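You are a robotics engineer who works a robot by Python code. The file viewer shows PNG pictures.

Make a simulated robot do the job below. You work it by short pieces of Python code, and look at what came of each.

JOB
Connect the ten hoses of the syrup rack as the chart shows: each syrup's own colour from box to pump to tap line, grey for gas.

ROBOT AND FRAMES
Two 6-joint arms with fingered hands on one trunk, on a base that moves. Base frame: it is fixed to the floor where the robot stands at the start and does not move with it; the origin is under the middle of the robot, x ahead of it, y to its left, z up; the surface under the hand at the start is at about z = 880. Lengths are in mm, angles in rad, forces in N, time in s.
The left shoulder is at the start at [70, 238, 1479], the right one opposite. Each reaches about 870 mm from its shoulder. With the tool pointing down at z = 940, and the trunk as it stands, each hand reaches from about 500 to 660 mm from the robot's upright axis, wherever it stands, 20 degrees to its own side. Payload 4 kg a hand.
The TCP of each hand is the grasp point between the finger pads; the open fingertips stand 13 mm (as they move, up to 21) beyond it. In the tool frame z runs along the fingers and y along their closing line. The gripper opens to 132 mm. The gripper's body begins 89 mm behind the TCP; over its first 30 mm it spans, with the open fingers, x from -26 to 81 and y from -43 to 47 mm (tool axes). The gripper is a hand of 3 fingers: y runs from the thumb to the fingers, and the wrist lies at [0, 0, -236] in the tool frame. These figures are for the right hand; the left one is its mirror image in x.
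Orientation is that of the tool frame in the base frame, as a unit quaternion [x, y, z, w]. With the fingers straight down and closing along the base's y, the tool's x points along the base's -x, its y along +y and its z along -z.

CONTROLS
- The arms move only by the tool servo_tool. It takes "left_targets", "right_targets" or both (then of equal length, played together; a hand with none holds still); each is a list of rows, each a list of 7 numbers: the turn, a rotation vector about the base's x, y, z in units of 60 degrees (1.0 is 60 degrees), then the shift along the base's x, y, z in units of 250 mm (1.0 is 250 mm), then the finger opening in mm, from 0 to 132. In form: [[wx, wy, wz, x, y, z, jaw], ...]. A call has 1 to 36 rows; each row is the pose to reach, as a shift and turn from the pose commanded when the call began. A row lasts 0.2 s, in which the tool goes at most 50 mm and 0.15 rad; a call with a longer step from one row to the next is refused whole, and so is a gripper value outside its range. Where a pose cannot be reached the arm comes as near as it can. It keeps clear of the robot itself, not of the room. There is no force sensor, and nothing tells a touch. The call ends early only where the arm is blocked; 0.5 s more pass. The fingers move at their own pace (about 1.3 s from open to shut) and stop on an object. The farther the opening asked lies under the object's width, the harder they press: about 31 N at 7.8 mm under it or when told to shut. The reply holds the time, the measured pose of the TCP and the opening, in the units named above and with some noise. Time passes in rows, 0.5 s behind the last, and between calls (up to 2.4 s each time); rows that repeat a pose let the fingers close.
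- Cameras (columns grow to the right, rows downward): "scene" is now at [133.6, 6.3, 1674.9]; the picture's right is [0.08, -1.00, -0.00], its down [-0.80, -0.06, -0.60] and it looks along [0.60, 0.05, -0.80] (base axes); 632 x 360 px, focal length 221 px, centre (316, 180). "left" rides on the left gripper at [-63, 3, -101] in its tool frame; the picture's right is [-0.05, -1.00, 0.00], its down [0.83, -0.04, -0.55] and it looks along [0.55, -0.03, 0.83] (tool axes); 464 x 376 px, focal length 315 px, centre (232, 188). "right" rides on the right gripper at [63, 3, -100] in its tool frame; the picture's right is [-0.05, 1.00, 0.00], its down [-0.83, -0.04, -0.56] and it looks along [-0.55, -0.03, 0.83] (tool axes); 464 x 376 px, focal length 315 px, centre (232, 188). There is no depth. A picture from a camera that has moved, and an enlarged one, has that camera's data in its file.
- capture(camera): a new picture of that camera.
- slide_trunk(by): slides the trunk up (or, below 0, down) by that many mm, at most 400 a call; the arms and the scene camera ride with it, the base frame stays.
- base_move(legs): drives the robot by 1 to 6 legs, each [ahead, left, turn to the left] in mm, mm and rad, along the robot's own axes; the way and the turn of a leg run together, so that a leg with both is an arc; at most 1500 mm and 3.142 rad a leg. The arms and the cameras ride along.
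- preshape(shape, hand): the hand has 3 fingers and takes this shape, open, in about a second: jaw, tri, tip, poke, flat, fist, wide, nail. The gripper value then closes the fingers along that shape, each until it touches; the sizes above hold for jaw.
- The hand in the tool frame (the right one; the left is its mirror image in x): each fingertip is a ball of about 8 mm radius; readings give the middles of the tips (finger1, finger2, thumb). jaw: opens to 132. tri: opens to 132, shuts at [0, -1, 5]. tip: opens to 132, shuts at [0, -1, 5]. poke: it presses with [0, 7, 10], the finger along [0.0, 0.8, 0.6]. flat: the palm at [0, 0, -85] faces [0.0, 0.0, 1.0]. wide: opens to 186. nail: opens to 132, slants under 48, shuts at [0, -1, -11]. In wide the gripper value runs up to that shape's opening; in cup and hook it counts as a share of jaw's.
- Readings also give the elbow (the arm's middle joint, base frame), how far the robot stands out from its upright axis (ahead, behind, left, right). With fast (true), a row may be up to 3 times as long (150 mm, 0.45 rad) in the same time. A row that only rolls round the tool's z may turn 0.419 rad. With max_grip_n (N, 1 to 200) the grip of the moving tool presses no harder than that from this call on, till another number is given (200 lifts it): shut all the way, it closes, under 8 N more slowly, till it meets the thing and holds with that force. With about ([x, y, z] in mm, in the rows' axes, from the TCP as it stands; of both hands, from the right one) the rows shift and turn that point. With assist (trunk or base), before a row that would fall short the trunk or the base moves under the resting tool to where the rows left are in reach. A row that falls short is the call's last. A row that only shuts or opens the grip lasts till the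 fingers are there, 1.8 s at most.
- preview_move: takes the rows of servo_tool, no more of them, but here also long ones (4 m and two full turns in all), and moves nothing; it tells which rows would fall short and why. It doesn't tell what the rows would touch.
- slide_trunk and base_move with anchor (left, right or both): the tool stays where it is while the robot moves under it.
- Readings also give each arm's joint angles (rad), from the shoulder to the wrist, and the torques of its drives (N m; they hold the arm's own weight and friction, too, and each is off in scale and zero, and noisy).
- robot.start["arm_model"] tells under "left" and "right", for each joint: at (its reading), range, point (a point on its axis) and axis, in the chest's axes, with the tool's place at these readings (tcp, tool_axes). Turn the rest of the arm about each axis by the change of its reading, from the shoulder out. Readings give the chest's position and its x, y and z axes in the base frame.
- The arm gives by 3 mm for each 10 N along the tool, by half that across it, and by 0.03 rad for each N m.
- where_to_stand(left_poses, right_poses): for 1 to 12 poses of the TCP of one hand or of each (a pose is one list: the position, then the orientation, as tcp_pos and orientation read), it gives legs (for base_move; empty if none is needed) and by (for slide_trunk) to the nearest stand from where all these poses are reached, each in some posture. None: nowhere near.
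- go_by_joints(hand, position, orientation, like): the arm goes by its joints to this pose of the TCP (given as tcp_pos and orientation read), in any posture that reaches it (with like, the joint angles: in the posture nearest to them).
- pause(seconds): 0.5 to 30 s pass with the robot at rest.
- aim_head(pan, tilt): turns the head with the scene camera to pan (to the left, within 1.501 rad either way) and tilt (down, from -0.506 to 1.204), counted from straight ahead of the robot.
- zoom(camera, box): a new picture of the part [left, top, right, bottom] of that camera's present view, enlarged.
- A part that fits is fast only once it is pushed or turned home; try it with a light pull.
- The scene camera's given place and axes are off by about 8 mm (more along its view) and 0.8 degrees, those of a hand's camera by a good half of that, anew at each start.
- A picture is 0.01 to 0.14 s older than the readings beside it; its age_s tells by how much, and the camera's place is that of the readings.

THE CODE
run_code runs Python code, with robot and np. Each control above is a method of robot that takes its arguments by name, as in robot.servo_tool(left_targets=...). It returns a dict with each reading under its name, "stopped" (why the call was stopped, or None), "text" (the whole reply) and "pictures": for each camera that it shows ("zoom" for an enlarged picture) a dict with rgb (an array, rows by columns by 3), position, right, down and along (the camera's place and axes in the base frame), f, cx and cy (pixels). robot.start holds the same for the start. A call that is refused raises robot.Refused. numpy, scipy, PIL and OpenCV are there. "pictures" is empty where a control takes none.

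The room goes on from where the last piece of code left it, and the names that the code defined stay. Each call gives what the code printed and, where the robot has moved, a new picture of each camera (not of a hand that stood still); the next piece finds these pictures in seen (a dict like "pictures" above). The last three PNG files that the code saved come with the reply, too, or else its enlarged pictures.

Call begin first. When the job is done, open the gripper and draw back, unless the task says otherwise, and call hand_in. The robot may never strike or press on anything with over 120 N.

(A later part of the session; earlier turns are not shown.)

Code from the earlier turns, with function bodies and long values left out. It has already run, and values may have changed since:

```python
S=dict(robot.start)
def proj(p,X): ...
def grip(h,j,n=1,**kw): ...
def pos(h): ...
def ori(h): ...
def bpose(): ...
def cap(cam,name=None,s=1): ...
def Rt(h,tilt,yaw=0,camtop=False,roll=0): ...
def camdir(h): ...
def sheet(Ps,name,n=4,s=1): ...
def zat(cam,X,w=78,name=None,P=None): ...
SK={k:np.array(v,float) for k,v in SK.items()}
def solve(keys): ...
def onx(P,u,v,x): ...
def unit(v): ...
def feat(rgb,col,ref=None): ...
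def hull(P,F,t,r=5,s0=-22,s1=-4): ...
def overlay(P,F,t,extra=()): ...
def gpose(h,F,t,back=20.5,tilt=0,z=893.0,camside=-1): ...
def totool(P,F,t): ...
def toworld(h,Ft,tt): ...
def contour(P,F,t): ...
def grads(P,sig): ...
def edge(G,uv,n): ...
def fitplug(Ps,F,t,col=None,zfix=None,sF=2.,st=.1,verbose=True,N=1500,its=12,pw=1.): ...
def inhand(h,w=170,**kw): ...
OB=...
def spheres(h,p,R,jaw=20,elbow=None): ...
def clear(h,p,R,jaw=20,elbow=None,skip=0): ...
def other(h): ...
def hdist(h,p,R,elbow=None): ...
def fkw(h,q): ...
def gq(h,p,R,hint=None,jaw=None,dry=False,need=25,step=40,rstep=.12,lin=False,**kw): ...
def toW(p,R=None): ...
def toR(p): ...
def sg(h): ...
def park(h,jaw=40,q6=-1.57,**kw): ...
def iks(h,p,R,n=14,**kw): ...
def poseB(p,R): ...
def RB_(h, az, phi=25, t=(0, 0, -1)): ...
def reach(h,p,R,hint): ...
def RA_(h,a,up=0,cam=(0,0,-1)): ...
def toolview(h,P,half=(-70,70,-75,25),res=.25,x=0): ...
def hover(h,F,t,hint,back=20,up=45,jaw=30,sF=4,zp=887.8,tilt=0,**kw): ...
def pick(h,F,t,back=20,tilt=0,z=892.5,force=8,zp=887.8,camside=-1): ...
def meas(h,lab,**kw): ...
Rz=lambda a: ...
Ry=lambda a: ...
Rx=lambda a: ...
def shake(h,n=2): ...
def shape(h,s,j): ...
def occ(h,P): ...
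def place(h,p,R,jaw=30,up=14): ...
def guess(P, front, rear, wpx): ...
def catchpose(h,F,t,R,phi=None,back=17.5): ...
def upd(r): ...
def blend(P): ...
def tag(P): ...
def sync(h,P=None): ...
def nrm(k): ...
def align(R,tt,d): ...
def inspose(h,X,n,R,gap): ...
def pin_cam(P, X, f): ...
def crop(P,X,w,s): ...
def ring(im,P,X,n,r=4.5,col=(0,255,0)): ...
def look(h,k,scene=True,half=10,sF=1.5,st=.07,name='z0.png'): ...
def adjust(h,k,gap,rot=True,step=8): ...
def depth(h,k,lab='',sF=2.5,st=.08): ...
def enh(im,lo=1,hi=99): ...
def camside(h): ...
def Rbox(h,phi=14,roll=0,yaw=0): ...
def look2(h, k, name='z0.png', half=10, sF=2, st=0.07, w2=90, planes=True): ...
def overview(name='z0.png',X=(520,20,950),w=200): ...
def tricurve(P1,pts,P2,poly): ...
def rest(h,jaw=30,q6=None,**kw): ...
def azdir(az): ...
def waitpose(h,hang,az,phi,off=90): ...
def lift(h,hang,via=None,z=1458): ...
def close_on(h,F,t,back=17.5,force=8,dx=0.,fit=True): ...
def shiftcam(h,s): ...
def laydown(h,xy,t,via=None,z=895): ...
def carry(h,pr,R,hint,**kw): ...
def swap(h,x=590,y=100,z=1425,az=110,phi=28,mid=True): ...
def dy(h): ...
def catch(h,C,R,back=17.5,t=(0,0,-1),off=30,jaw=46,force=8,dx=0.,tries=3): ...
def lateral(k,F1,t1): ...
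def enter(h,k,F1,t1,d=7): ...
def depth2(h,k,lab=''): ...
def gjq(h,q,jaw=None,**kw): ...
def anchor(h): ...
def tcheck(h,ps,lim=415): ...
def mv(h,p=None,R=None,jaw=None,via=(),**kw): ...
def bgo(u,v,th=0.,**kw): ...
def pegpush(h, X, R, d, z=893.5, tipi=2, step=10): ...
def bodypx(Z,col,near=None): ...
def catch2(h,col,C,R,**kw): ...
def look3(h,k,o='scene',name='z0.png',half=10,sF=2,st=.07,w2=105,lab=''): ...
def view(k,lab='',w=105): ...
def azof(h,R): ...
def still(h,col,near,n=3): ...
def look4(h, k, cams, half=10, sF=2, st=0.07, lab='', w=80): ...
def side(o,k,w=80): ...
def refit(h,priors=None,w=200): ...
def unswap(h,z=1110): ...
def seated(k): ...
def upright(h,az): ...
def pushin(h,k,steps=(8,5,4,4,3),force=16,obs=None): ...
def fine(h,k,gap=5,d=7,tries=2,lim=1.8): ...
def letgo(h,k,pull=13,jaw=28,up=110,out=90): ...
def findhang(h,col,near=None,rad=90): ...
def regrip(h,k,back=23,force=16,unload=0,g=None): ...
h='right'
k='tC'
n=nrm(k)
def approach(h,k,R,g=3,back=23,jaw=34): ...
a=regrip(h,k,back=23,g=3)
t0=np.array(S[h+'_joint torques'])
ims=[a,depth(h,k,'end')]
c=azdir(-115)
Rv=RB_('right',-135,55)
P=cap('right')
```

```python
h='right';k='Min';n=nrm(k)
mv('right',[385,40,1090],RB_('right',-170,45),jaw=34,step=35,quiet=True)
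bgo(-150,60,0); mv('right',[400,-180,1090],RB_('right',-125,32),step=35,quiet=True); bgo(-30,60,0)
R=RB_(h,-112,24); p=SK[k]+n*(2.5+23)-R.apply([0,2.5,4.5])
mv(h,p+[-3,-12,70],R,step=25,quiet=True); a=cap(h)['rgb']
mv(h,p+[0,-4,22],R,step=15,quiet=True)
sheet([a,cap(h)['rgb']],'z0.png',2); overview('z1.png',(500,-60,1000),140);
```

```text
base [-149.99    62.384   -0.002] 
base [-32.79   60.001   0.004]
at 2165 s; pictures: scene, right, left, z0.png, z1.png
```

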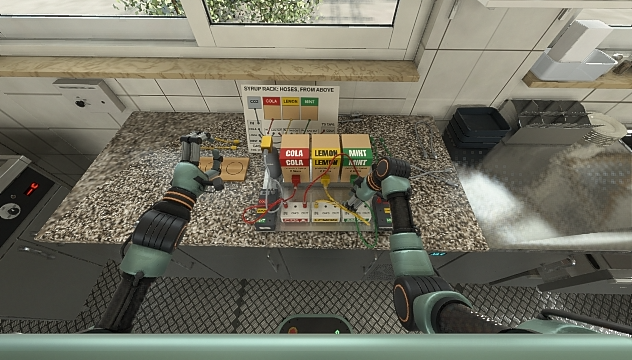

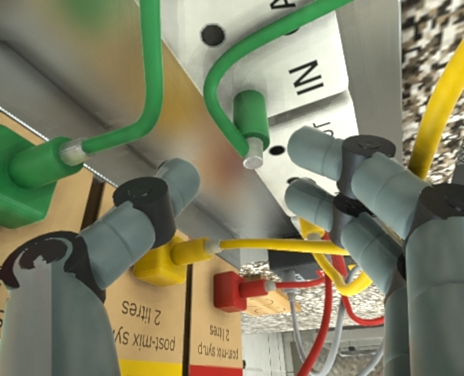

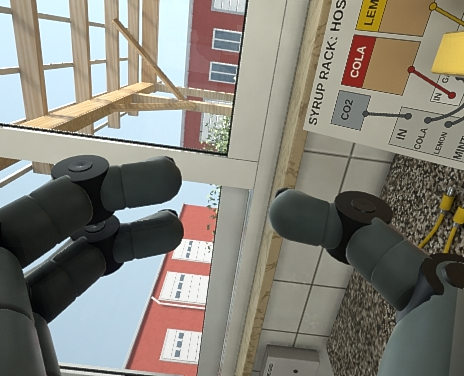

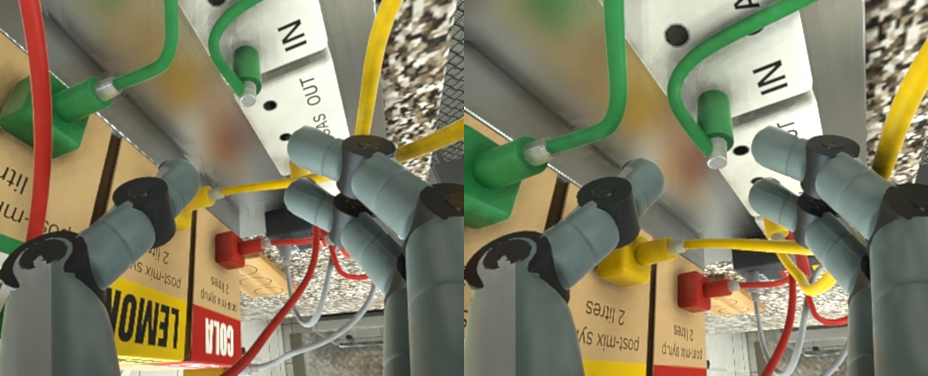

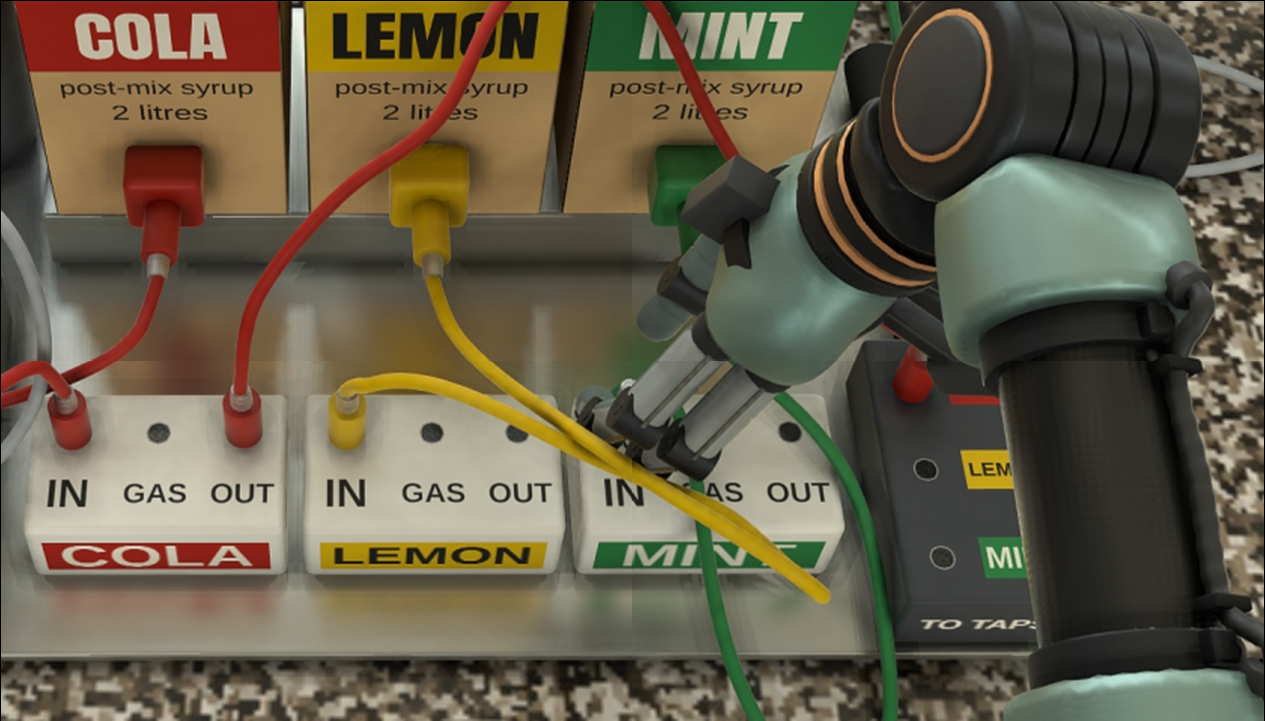

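```python
P=sync(h); F=SK[k]+n*2.5; Z=occ(h,zat(h,F+15*n,160,P=P)); F,t=fitplug([Z],F,-n,sF=np.array([1.5,1.5,.4]),st=.02); im=overlay(Z,F,t)
top=F+36*n
mv(h,pos(h)+[0,0,16],quiet=True); grip(h,0,2,max_grip_n=25); tip=np.array(S[h+'_fingertips'][0],float); print(tip)
p=top+8*n-ori(h).apply(tip)
mv(h,p+5*n,step=8,quiet=True); a=zat(h,top,140)['rgb']; p0=pos(h).copy(); t0=np.array(S[h+'_joint torques']); print(p0-p)
ims=[im,a]
for d in (6,4,4,3):
    mv(h,pos(h)-n*d,step=3,quiet=True); print(d,pos(h)-p,np.round(np.array(S[h+'_joint torques'])-t0,1)[[0,1,3]],S[h+'_fingertips'][0])
ims.append(zat(h,top,140)['rgb']); sheet(ims,'z0.png',3)
```

```text
plug F [503.234 -58.002 936.048] t [-0.004  0.007 -1.   ] score 27.4
[12.   1.8  4.1]
[ 1.092 -0.897  6.038]
6 [ 1.651 -1.193  2.038] [-1.4  1.2 -2.2] [11.1, 0.3, 3.1]
4 [ 1.667 -1.094  0.838] [-3.4  2.7 -3.8] [11.1, 0.3, 3.1]
4 [ 0.73  -0.026  0.238] [-5.6  2.6 -5.2] [12.2, -0.9, 1.7]
3 [ 3.262 -0.042 -4.362] [-5.3  2.4 -4.4] [11.9, -2.6, 1.0]
at 2173 s; pictures: scene, right, z0.png
```

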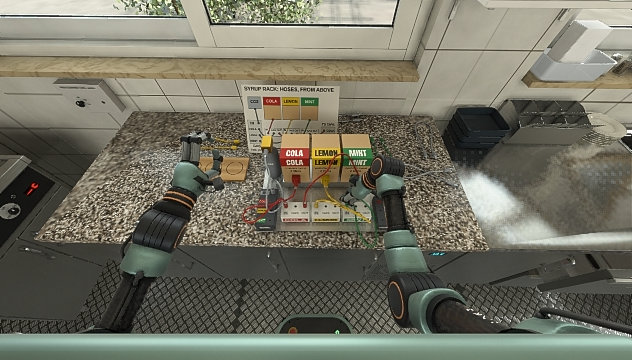

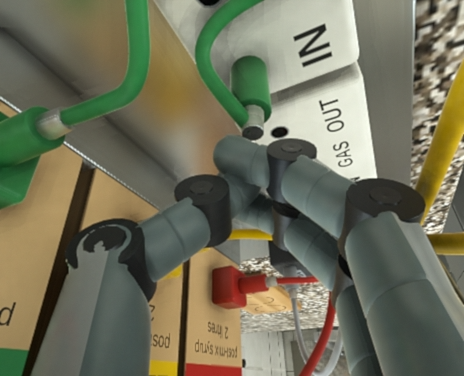

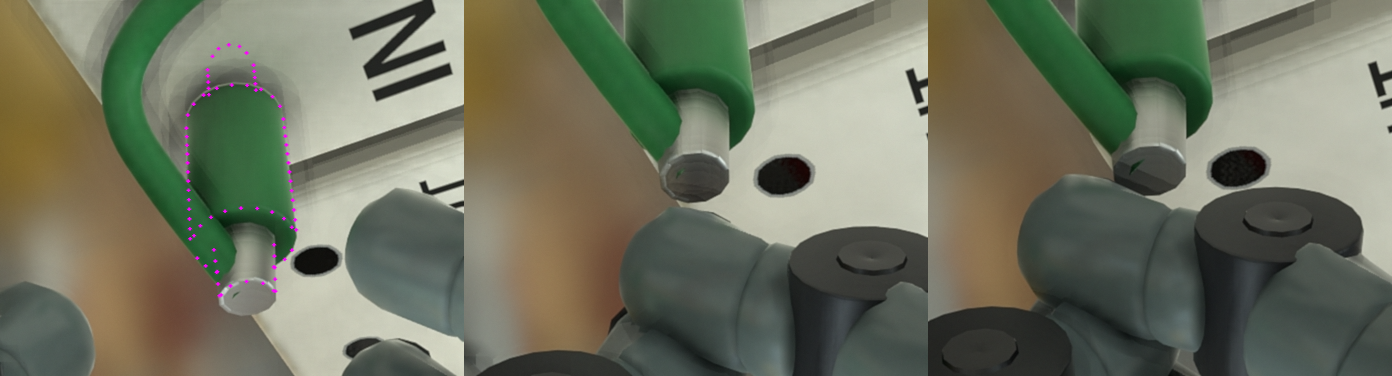

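```python
mv(h,pos(h)-n*4+[2,0,0],step=3,quiet=True); print(pos(h)-p,np.round(np.array(S[h+'_joint torques'])-t0,1)[[0,1,3]],S[h+'_fingertips'][0])
mv(h,p+[0,0,25],step=8,quiet=True)
mv(h,p+[-10,-25,110],RB_(h,-120,32),step=20,quiet=True); grip(h,40,max_grip_n=10)
mv(h,[400,-150,1110],RB_('right',-170,50),step=35,quiet=True)
bgo(-170,190,0)
mv('right',[370,-30,1010],RB_('right',180,57),jaw=120,step=30,quiet=True); mv('right',[372,-30,958],step=20,quiet=True)
P=cap('right')
sheet([enh(zat('right',SK[k]+[0,0,12],78,P=P)['rgb'])[::-1,::-1] for k in ('Cout','Min')]+[P['rgb'][::-1,::-1]],'z0.png',3)
```

```text
[ 6.188  0.485 -7.762] [-5.9  2.1 -4.9] [12.3, -5.3, 0.7]
base [-170.262  183.559    0.004]
at 2187 s; pictures: scene, right, left, z0.png
```

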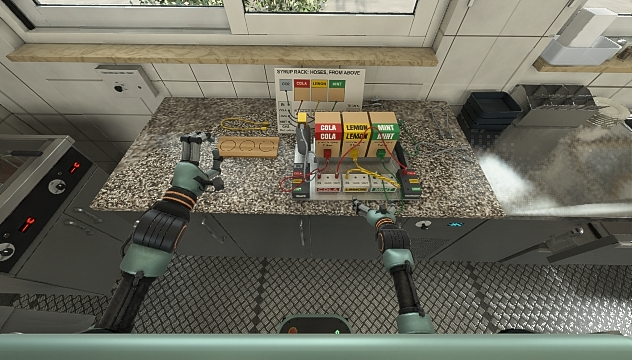

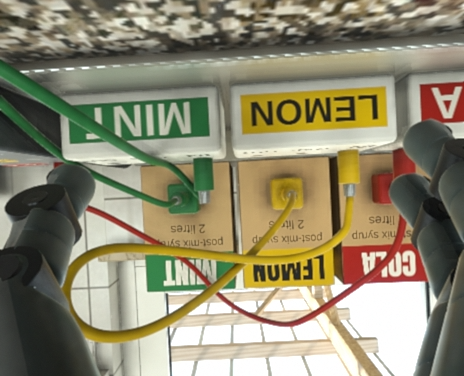

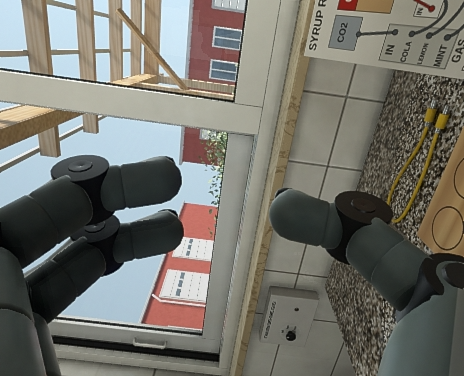

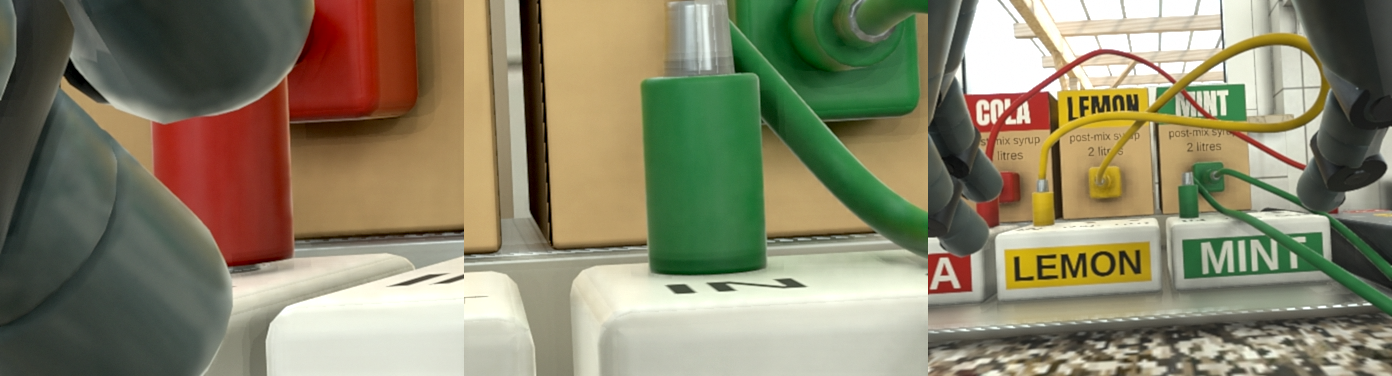

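```python
mv('right',[360,-30,1100],jaw=40,step=35,quiet=True); rest('right',quiet=True)
shape('left','jaw',32); bgo(-60,-75,0)
h='left';k='Cout';n=nrm(k); R=RB_(h,124,20); p=SK[k]+n*(1.5+23)-R.apply([0,2.5,4.5]); c=azdir(130)
gq(h,p+45*c+[0,0,100],RB_(h,128,28),hint=[.3,0,0,1.6,.3,-1.6,-2.4],jaw=30,quiet=True,need=10)
mv(h,p+[0,0,8]+8*c,R,via=[(p+30*c+[0,0,45],R,None)],step=15,quiet=True); b=cap(h)['rgb']
mv(h,p,step=8,quiet=True); look.eh=np.zeros(3)
a=regrip(h,k,back=22,g=1.5)
t0=np.array(S[h+'_joint torques']); ims=pushin(h,k,(4,4,4,3),force=0)
mv(h,pos(h)+n*8,step=5,quiet=True); print(np.round(np.array(S[h+'_joint torques'])-t0,1)[[0,1,3]])
sheet([b,a,depth(h,k,'end')],'z0.png',3)
```

```text
base [-54.242 -68.217  -0.008] 
plug F [502.898  96.682 934.803] t [-0.003  0.    -1.   ] score 35.8
[ 1.314 -1.381 -7.421]
plug F [502.481  96.306 934.758] t [-0.    -0.001 -1.   ] score 35.5
[-0.134  0.104  0.499]
dy 2.5
regrip front face above socket 1.9 lateral [-0.124  0.114  0.   ] tilt [-0.026  0.028  0.001] in hand [-7.569  3.326 23.95 ] score 21.7 6.6 [[-11.6, 12.3, 4.8], [12.1, 9.8, 4.9], [0.0, -10.7, 3.7]] tcp [504.392  99.515 960.726]
cmd 4 moved 0.5 dtau [-1.8  0.1 -2.2] dy 2.5 6.0
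cmd 8 moved 1.4 dtau [-3.5  1.4 -3.3] dy 2.5 5.9
cmd 12 moved 2.9 dtau [-5.4  1.4 -4.6] dy 3.1 5.8
cmd 15 moved 3.7 dtau [-8.1  0.  -6.3] dy 3.3 6.2
[-3.1 -0.4 -1.9]
end front face above socket -0.2 lateral [0.684 0.457 0.   ] tilt [-0.032  0.038  0.001] in hand [-7.231  3.878 22.941] score 21.4 6.3 [[-11.7, 12.9, 5.6], [12.1, 9.6, 4.8], [-0.3, -10.4, 4.0]] tcp [505.635 100.13  957.568]
at 2213 s; pictures: scene, right, left, z0.png
```

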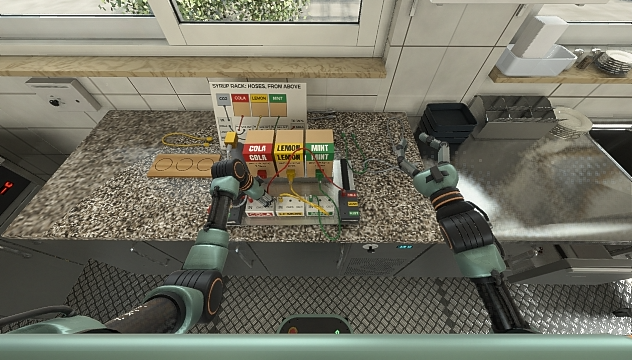

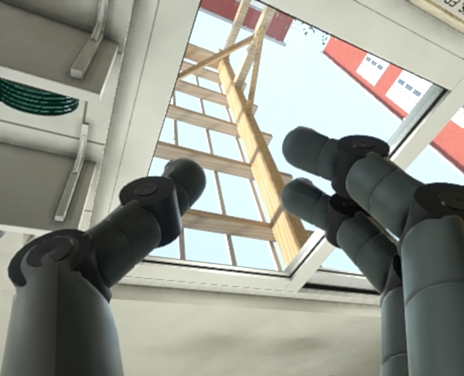

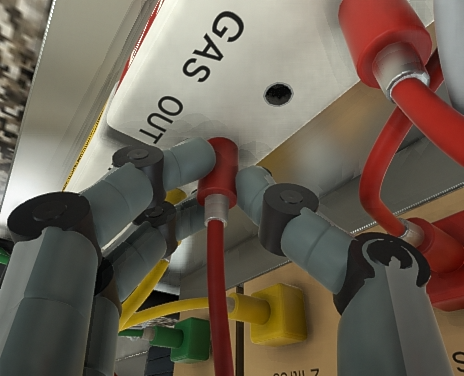

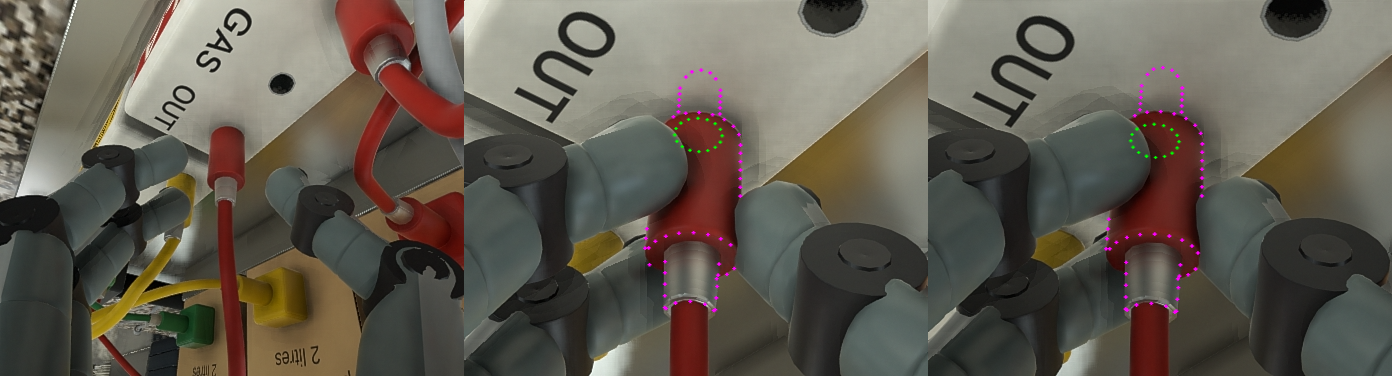

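```python
grip(h,28,1,max_grip_n=10)
mv(h,pos(h)+95*azdir(150)+[0,0,110],RB_(h,145,36),via=[(pos(h)+8*c+[0,0,25],ori(h),None),(pos(h)+35*c+[0,0,60],RB_(h,130,24),None)],step=20,quiet=True)
bgo(-170,-75,0)
mv(h,[372,150,958],RB_(h,180,57),jaw=120,via=[([340,160,1060],RB_(h,175,55),60)],step=30,quiet=True)
P=cap(h); ims=[enh(zat(h,SK[k]+[0,0,12],78,P=P)['rgb'])[::-1,::-1] for k in ('gIN','Cin','Cout')]
mv(h,[350,160,1150],jaw=120,step=35,quiet=True); bgo(-20,-130,0)
gq(h,[589,110,1200],Rt(h,33,0,True),hint=[.3,0,0,1.8,0,-1.4,1.57],quiet=True,lin=True)
P=cap(h); print(P['position']); ims+=[enh(zat(h,SK[k]+12*nrm(k),78,P=P)['rgb']) for k in ('bC','bL','bM')]
mv(h,[652,235,1215],Rt(h,33,0,True),step=35,quiet=True); P=cap(h); ims+=[enh(zat(h,SK['bG']+12*nrm('bG'),110,P=P)['rgb']),P['rgb']]
sheet(ims,'z0.png',4,.8)
```

```text
base [-177.786  -80.187    0.001] 
base [ -19.643 -128.316    0.   ] 
[ 592.999  113.29  1321.07 ]
at 2233 s; pictures: scene, right, left, z0.png
```

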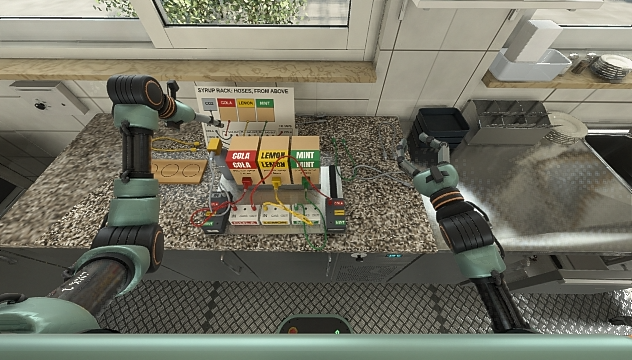

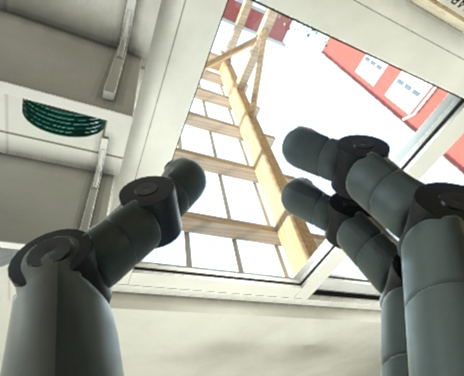

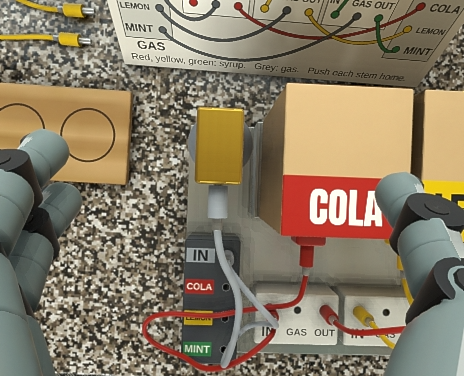

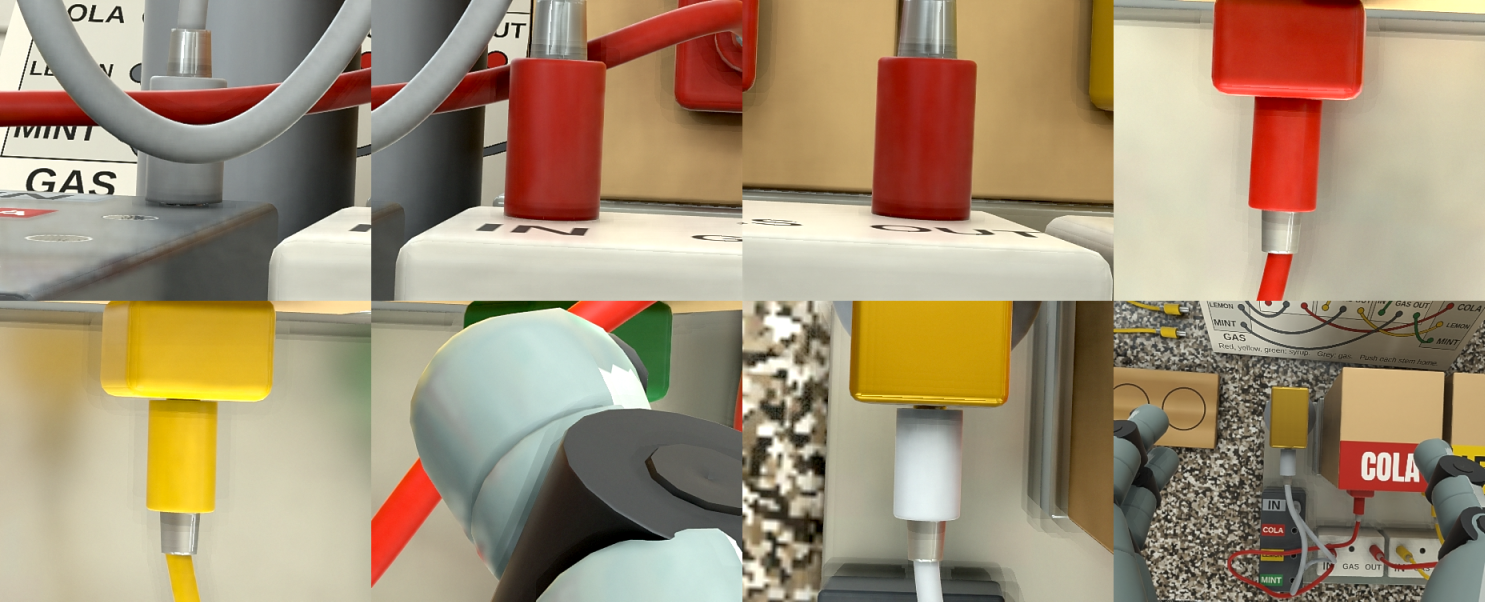

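```python
import inspect
print(bpose(), pos('left'), pos('right'))
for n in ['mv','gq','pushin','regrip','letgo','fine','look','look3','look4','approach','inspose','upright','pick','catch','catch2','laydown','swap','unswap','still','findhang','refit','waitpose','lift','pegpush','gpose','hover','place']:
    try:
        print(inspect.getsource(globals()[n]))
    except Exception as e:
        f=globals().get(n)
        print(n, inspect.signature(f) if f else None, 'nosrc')
```

```text
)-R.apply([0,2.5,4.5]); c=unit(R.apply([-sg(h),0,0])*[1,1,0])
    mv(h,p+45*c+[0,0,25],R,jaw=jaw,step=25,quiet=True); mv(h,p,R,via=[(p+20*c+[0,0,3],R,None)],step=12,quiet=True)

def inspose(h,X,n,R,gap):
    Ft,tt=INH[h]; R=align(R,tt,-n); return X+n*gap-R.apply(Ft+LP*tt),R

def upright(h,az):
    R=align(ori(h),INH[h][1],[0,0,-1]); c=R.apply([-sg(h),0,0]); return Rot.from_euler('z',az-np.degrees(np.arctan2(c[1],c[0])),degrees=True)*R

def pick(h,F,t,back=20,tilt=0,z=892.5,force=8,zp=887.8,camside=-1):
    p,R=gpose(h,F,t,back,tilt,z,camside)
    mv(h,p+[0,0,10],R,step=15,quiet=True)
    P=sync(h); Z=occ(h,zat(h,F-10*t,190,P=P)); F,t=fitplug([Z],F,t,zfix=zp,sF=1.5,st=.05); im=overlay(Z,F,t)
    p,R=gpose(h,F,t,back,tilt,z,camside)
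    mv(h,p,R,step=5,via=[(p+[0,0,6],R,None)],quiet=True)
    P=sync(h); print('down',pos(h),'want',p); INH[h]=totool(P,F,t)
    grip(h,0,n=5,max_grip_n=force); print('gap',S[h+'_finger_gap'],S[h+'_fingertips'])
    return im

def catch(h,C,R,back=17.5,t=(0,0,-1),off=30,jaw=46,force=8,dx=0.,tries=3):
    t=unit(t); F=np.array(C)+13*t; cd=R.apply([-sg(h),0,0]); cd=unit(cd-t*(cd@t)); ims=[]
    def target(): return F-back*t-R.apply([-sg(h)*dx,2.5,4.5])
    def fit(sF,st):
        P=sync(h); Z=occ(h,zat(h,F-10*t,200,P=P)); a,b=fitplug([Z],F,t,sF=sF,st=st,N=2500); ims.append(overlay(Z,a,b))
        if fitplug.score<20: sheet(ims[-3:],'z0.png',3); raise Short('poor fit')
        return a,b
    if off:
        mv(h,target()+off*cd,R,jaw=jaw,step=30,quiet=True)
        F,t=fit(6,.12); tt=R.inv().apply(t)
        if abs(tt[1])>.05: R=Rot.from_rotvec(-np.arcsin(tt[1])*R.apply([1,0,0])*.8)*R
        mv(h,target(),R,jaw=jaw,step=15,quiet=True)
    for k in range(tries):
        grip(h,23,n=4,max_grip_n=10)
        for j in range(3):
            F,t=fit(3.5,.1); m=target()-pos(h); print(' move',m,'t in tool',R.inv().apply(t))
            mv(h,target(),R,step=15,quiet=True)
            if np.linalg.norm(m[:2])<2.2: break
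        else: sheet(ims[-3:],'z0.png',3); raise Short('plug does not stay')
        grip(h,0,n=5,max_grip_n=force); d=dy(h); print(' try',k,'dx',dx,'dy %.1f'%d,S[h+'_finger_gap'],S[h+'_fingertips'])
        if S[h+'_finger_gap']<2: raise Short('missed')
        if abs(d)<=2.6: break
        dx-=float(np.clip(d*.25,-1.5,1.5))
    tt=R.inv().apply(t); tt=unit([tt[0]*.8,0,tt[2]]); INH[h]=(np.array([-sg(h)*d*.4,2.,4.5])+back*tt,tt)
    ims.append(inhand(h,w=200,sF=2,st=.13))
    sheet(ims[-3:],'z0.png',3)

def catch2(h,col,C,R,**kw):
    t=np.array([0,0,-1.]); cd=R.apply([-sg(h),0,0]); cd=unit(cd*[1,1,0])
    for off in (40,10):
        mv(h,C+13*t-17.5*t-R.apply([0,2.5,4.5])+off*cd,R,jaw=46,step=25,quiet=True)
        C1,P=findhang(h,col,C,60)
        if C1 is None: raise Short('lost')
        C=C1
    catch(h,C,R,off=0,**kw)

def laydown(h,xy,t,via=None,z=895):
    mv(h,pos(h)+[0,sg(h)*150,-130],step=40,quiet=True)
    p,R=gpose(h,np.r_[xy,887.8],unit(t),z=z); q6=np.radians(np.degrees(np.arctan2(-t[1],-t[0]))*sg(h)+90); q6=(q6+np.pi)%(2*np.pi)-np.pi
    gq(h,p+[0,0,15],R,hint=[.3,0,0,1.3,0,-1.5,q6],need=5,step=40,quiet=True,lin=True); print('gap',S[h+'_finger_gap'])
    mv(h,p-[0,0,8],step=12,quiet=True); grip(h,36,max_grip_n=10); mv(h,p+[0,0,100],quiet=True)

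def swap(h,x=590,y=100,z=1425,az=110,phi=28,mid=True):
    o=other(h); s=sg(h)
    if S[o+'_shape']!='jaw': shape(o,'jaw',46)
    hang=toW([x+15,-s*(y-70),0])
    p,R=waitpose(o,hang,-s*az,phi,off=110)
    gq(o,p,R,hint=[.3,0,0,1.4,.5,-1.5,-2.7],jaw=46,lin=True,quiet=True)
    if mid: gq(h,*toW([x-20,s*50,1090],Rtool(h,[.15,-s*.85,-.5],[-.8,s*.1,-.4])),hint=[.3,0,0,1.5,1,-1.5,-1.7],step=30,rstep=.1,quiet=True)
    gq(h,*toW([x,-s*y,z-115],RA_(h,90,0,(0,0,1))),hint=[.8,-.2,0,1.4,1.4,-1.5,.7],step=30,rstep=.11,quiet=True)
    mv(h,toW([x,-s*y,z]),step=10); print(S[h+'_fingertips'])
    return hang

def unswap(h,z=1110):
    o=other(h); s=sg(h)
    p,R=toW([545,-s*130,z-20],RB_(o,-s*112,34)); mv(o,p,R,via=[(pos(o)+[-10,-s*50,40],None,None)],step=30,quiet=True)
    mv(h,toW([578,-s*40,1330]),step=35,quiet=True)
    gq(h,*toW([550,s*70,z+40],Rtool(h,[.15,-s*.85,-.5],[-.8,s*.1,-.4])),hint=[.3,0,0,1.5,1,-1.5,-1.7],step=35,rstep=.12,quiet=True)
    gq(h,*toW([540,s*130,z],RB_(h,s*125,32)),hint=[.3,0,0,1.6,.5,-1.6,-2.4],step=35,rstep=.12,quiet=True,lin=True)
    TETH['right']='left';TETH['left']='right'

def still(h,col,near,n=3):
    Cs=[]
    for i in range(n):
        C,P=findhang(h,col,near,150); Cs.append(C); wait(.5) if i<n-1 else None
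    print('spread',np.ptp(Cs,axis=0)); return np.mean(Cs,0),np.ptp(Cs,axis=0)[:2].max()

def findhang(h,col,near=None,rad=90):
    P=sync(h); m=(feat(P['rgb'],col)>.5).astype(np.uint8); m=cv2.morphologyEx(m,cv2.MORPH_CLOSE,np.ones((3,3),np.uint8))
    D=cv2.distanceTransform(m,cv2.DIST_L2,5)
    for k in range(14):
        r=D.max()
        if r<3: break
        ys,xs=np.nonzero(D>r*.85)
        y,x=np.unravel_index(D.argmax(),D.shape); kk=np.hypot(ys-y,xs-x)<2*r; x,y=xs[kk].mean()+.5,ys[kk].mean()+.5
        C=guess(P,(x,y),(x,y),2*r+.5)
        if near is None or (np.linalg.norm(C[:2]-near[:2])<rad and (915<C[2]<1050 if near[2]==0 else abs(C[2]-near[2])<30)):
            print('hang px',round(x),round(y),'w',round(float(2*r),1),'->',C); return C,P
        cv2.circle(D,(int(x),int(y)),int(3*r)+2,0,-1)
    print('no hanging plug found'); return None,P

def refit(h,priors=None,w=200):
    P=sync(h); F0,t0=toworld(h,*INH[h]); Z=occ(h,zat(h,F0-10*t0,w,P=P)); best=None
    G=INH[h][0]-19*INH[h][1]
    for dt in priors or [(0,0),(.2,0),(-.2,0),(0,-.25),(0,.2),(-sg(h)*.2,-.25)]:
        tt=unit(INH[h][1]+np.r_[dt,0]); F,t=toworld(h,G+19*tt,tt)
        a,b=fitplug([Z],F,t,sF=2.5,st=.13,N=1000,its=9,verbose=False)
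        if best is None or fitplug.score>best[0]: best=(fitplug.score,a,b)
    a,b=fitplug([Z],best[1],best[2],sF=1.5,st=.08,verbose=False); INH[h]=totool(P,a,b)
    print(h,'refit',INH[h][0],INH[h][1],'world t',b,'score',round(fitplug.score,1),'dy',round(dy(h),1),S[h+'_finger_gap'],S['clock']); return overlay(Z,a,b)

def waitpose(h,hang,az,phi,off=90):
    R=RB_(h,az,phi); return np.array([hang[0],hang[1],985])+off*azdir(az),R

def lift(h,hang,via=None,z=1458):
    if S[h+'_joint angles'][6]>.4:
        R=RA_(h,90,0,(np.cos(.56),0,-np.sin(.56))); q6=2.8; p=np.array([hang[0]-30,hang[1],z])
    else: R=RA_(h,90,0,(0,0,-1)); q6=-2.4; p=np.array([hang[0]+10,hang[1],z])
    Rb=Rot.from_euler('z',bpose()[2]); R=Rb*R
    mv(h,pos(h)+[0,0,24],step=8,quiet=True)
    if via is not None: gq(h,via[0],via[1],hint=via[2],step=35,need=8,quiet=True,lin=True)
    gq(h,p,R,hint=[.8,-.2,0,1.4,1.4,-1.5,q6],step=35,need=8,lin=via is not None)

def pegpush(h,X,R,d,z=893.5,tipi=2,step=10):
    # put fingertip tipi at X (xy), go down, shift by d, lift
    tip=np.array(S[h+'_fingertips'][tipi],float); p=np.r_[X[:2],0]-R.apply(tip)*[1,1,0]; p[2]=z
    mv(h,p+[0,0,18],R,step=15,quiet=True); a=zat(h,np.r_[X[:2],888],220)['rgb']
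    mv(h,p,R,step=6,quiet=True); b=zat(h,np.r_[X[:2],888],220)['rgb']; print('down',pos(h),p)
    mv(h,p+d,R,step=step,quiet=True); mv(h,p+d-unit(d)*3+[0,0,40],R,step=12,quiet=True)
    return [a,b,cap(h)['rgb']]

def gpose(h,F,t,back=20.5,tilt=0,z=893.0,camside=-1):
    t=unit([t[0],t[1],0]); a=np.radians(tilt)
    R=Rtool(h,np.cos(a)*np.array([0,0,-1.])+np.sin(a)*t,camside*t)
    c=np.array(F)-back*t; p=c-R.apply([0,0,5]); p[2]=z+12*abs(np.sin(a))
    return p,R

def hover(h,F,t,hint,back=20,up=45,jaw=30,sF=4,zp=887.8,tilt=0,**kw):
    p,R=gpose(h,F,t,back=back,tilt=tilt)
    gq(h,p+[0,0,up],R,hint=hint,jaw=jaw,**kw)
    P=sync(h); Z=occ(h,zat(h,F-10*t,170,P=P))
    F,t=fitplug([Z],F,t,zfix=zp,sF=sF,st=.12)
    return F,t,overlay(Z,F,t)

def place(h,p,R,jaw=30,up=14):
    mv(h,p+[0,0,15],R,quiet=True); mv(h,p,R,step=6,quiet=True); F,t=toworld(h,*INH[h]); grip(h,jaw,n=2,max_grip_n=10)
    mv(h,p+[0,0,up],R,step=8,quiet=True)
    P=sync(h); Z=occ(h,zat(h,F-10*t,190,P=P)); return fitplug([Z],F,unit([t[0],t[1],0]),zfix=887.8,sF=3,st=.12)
at 2233 s; pictures: none, as the robot has not moved
```

```python
print(bpose(), pos('left'), pos('right'))
```

```text
[ -19.84  -128.283    0.   ] [ 652.317  234.744 1213.5  ] [ 505.682 -380.426 1281.8  ]
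at 2233 s; pictures: none, as the robot has not moved
```

```python
overview('z0.png',X=(520,40,960),w=260)
P=cap('scene','z1.png',2)
P=cap('left','z2.png',2)
```

```text
at 2233 s; pictures: z0.png, z1.png, z2.png
```

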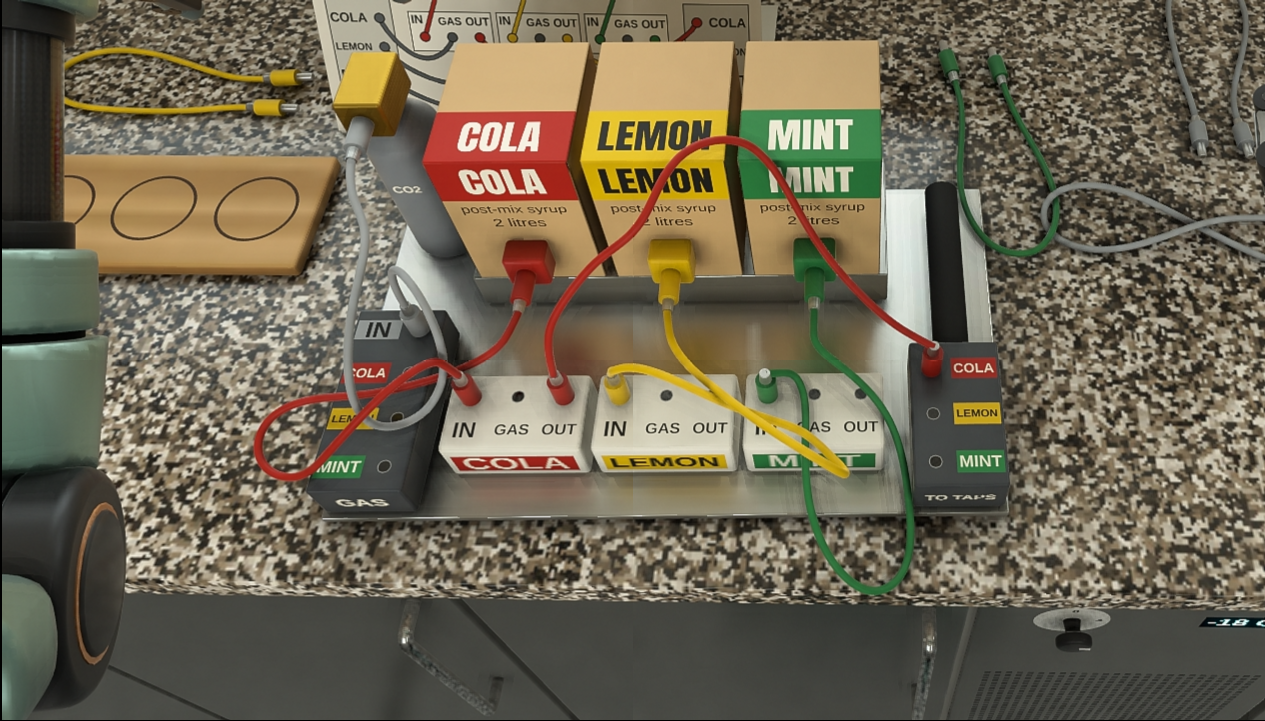

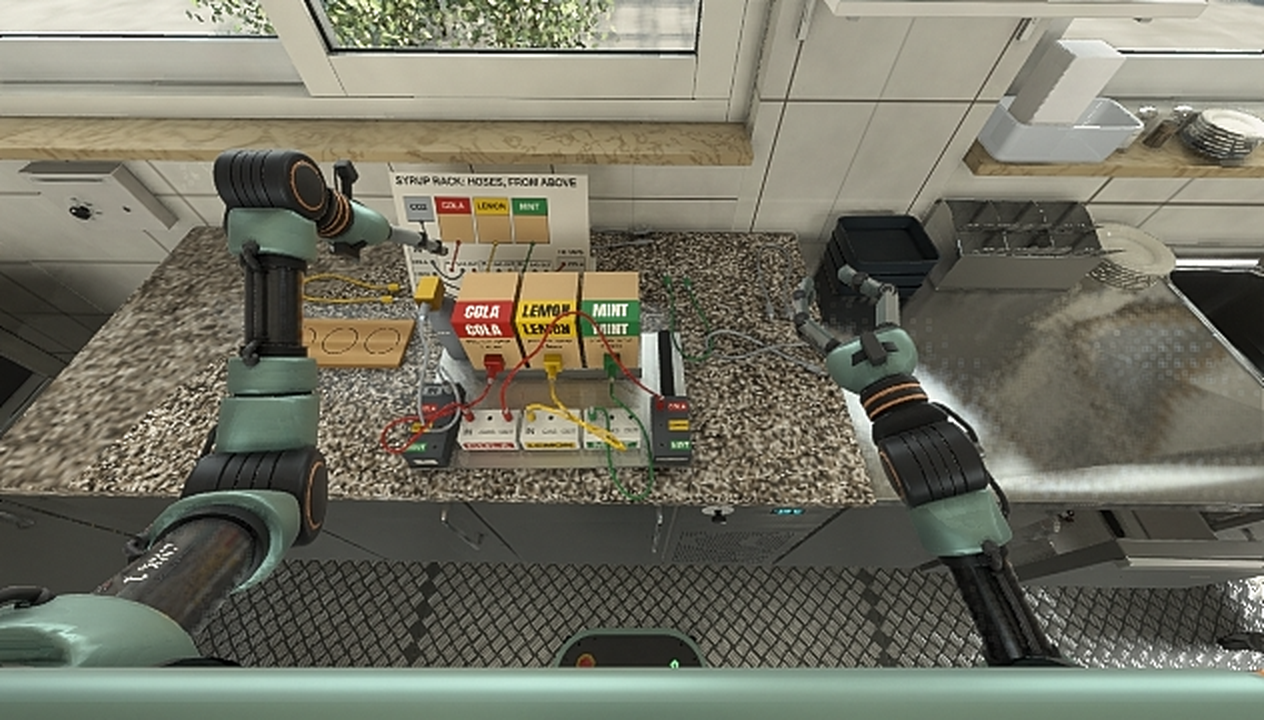

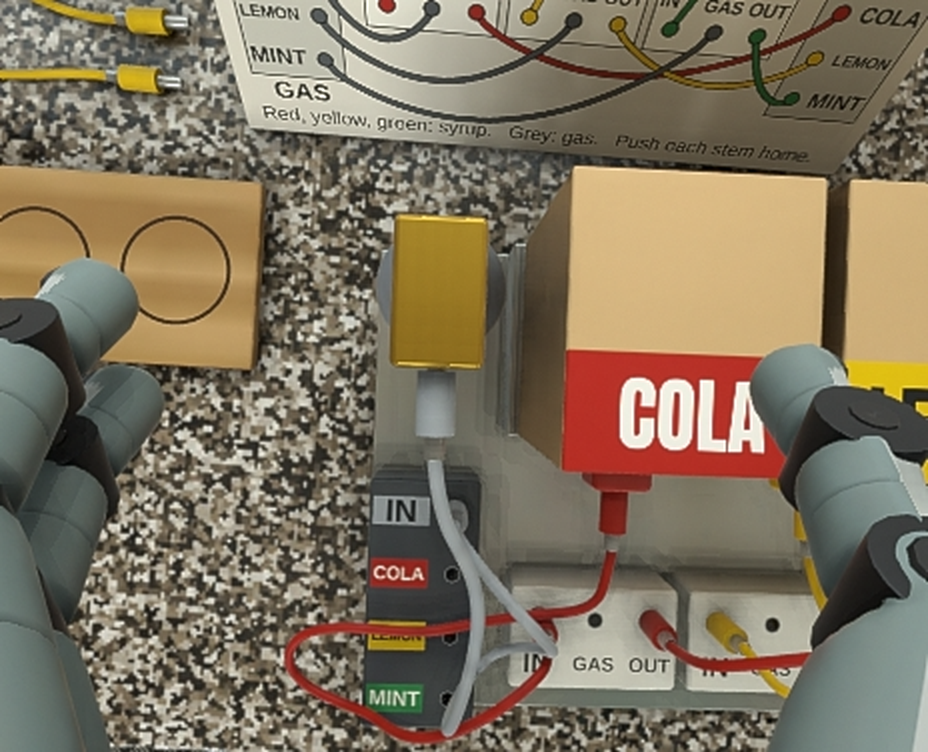

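```python
P=cap('left')
Z=zat('left',SK['bG']+[-8,0,0],78,P=P)
print(P['position'], proj(Z,SK['bG']))
sheet([Z['rgb'],enh(Z['rgb'])],'z0.png',2,2)
print(SK, nrm('bG'))
print(OB)
```

```text
[ 654.206  236.589 1334.099] [234.967 129.558]
{'gIN': array([567.1, 226.1, 928.8]), 'gC': array([526.6, 225.7, 928.8]), 'gL': array([486.1, 225.3, 928.8]), 'gM': array([445.8, 225. , 928.8]), 'Cin': array([501.8, 168.9, 933.7]), 'Cgas': array([502.126, 132.701, 933.7  ]), 'Cout': array([502.452,  96.503, 933.7  ]), 'Lin': array([503.4,  56.2, 933.7]), 'Lgas': array([503.6,  20. , 933.7]), 'Lout': array([503.8, -16.1, 933.7]), 'Min': array([504.1, -59.3, 933.7]), 'Mgas': array([504.3, -95.4, 933.7]), 'Mout': array([ 504.5, -131.5,  933.7]), 'tC': array([ 530.4, -187.3,  928.5]), 'tL': array([ 490.1, -187.5,  928.5]), 'tM': array([ 449.7, -187.7,  928.5]), 'bC': array([593. , 132.3, 968.6]), 'bL': array([594. ,  18.3, 968.6]), 'bM': array([595.09 , -95.591, 968.6  ]), 'bG': array([ 657.5,  239.5, 1078.8])} [-1.    -0.009  0.   ]
{'counter': [368, 1120, -575, 1090, 0, 880], 'sink': [330, 1120, -2000, -575, 0, 850], 'tray': [425, 745, -247, 281, 880, 885], 'gas': [428, 585, 203, 278, 880, 929], 'pumps': [456, 522, -149, 187, 880, 934], 'tap': [430, 553, -245, -171, 880, 929], 'pipe': [553, 745, -228, -192, 880, 912], 'boxes': [618, 740, -150, 186, 880, 1082], 'spouts': [592, 620, -115, 150, 950, 987], 'co2': [657, 720, 209, 266, 880, 1097], 'chart': [815, 960, -30, 385, 880, 1160], 'board': [652, 785, 370, 672, 880, 893], 'wall': [1105, 1300, -2000, 2000, 0, 2500], 'sill': [1030, 1110, -400, 1200, 1095, 1150], 'shelf': [800, 1110, -1100, -410, 1380, 2000], 'trays': [880, 1110, -900, -620, 870, 1000], 'door': [220, 420, -1700, -1000, 0, 850], 'p_gIN': [np.float64(560.1), np.float64(574.1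), np.float64(219.1), np.float64(233.1), np.float64(928.8), np.float64(954.8)], 'f_gIN': [np.float64(563.1), np.float64(571.1), np.float64(222.1), np.float64(230.1), np.float64(928.8), np.float64(965.8)], 'p_Cin': [np.float64(494.8), np.float64(508.8), np.float64(161.9), np.float64(175.9), np.float64(933.7), np.float64(959.7)], 'f_Cin': [np.float64(497.8), np.float64(505.8), np.float64(164.9), np.float64(172.9), np.float64(933.7), np.float64(970.7)], 'p_Lin': [np.float64(496.4), np.float64(510.4), np.float64(49.2), np.float64(63.2), np.float64(933.7), np.float64(959.7)], 'f_Lin': [np.float64(499.4), np.float64(507.4), np.float64(52.2), np.float64(60.2), np.float64(933.7), np.float64(970.7)], 'p_Min': [np.float64(497.1), np.float64(511.1), np.float64(-66.3), np.float64(-52.3), np.float64(933.7), np.float64(959.7)], 'f_Min': [np.float64(500.1), np.float64(508.1), np.float64(-63.3), np.float64(-55.3), np.float64(933.7), np.float64(970.7)], 'p_Cout': [np.float64(495.4515912034356), np.float64(509.4515912034356), np.float64(89.5029321802077), np.float64(103.5029321802077), np.float64(933.7), np.float64(959.7)], 'f_Cout': [np.float64(498.4515912034356), np.float64(506.4515912034356), np.float64(92.5029321802077), np.float64(100.5029321802077), np.float64(933.7), np.float64(970.7)], 'p_tC': [np.float64(523.4), np.float64(537.4), np.float64(-194.3), np.float64(-180.3), np.float64(928.5), np.float64(954.5)], 'f_tC': [np.float64(526.4), np.float64(534.4), np.float64(-191.3), np.float64(-183.3), np.float64(928.5), np.float64(965.5)]}
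at 2233 s; pictures: z0.png
```

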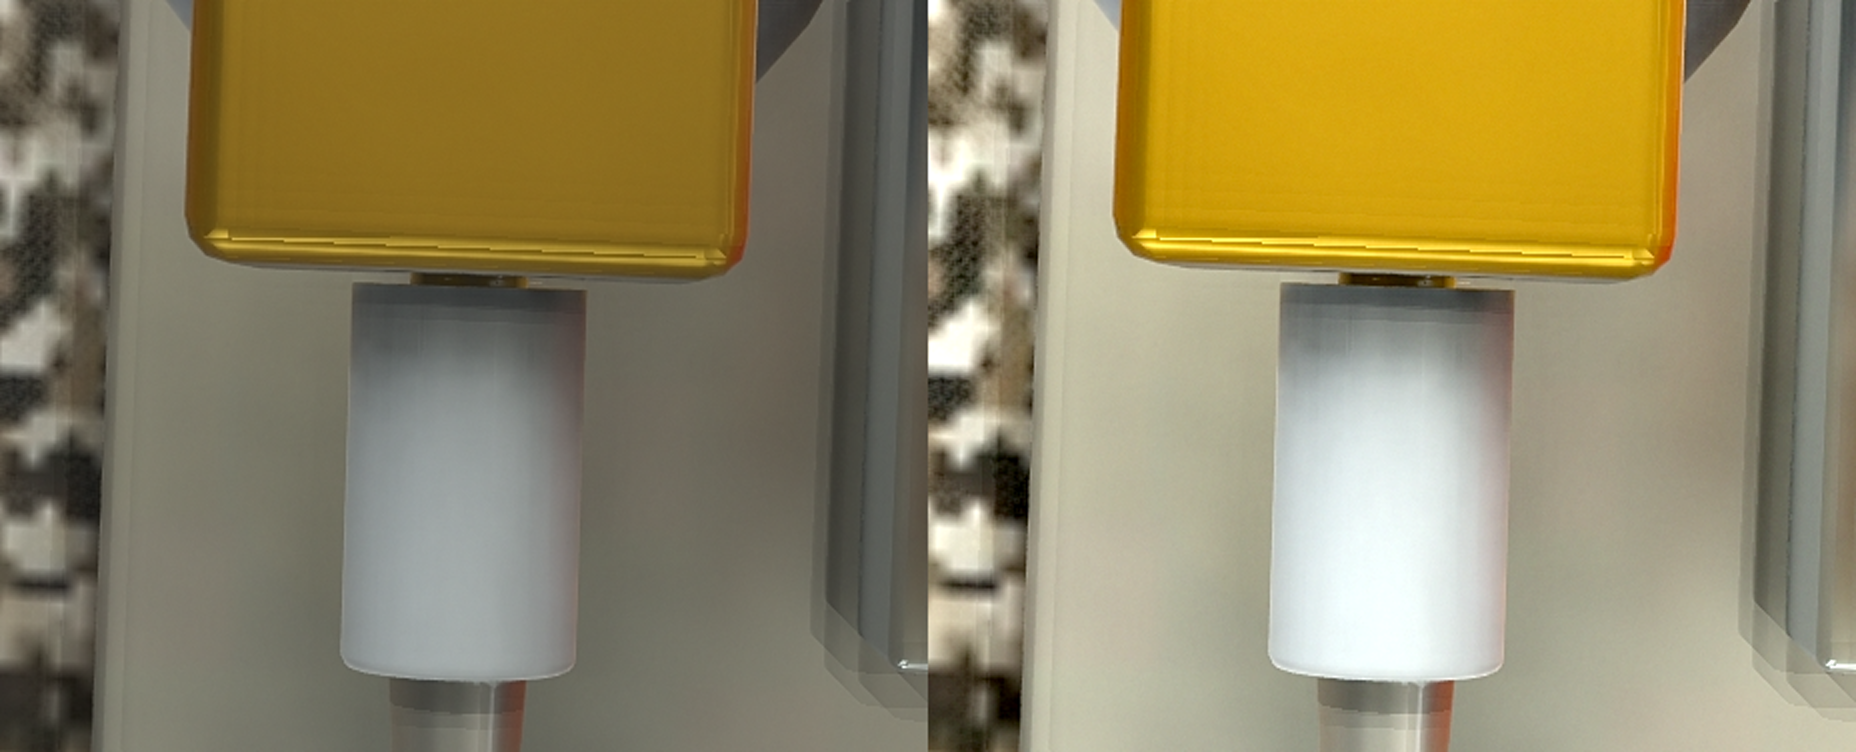

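```python
h='left'; k='bG'; n=nrm(k)
R=Rt(h,62,0,True)
p=SK[k]+n*(0.7+21)-R.apply([0,2.5,4.5])
print(p, clear(h,p,R,34))
mv(h,p+[-15,0,60],R,jaw=36,step=30)
mv(h,p+[-3,0,12],R,step=15)
P=sync(h); F=SK[k]+n*.7; Z=occ(h,zat(h,F+12*n,200,P=P)); F1,t1=fitplug([Z],F,-n,sF=np.array([1.5,1.5,1.5]),st=.03)
sheet([overlay(Z,F1,t1),P['rgb']],'z0.png',2)
```

```text
[ 631.828  236.805 1080.913] (7.1, 'co2', 0)
left [ 616.971  234.952 1142.3  ] q [ 0.054  0.476  0.     1.806  0.342 -0.759  1.737] gap 54.8
left [ 627.837  237.502 1092.4  ] q [ 0.073  0.405  0.     1.641  0.356 -0.627  1.628] gap 35.6
plug F [ 655.403  239.717 1079.831] t [1.    0.016 0.016] score 31.3
at 2236 s; pictures: scene, left, z0.png
```

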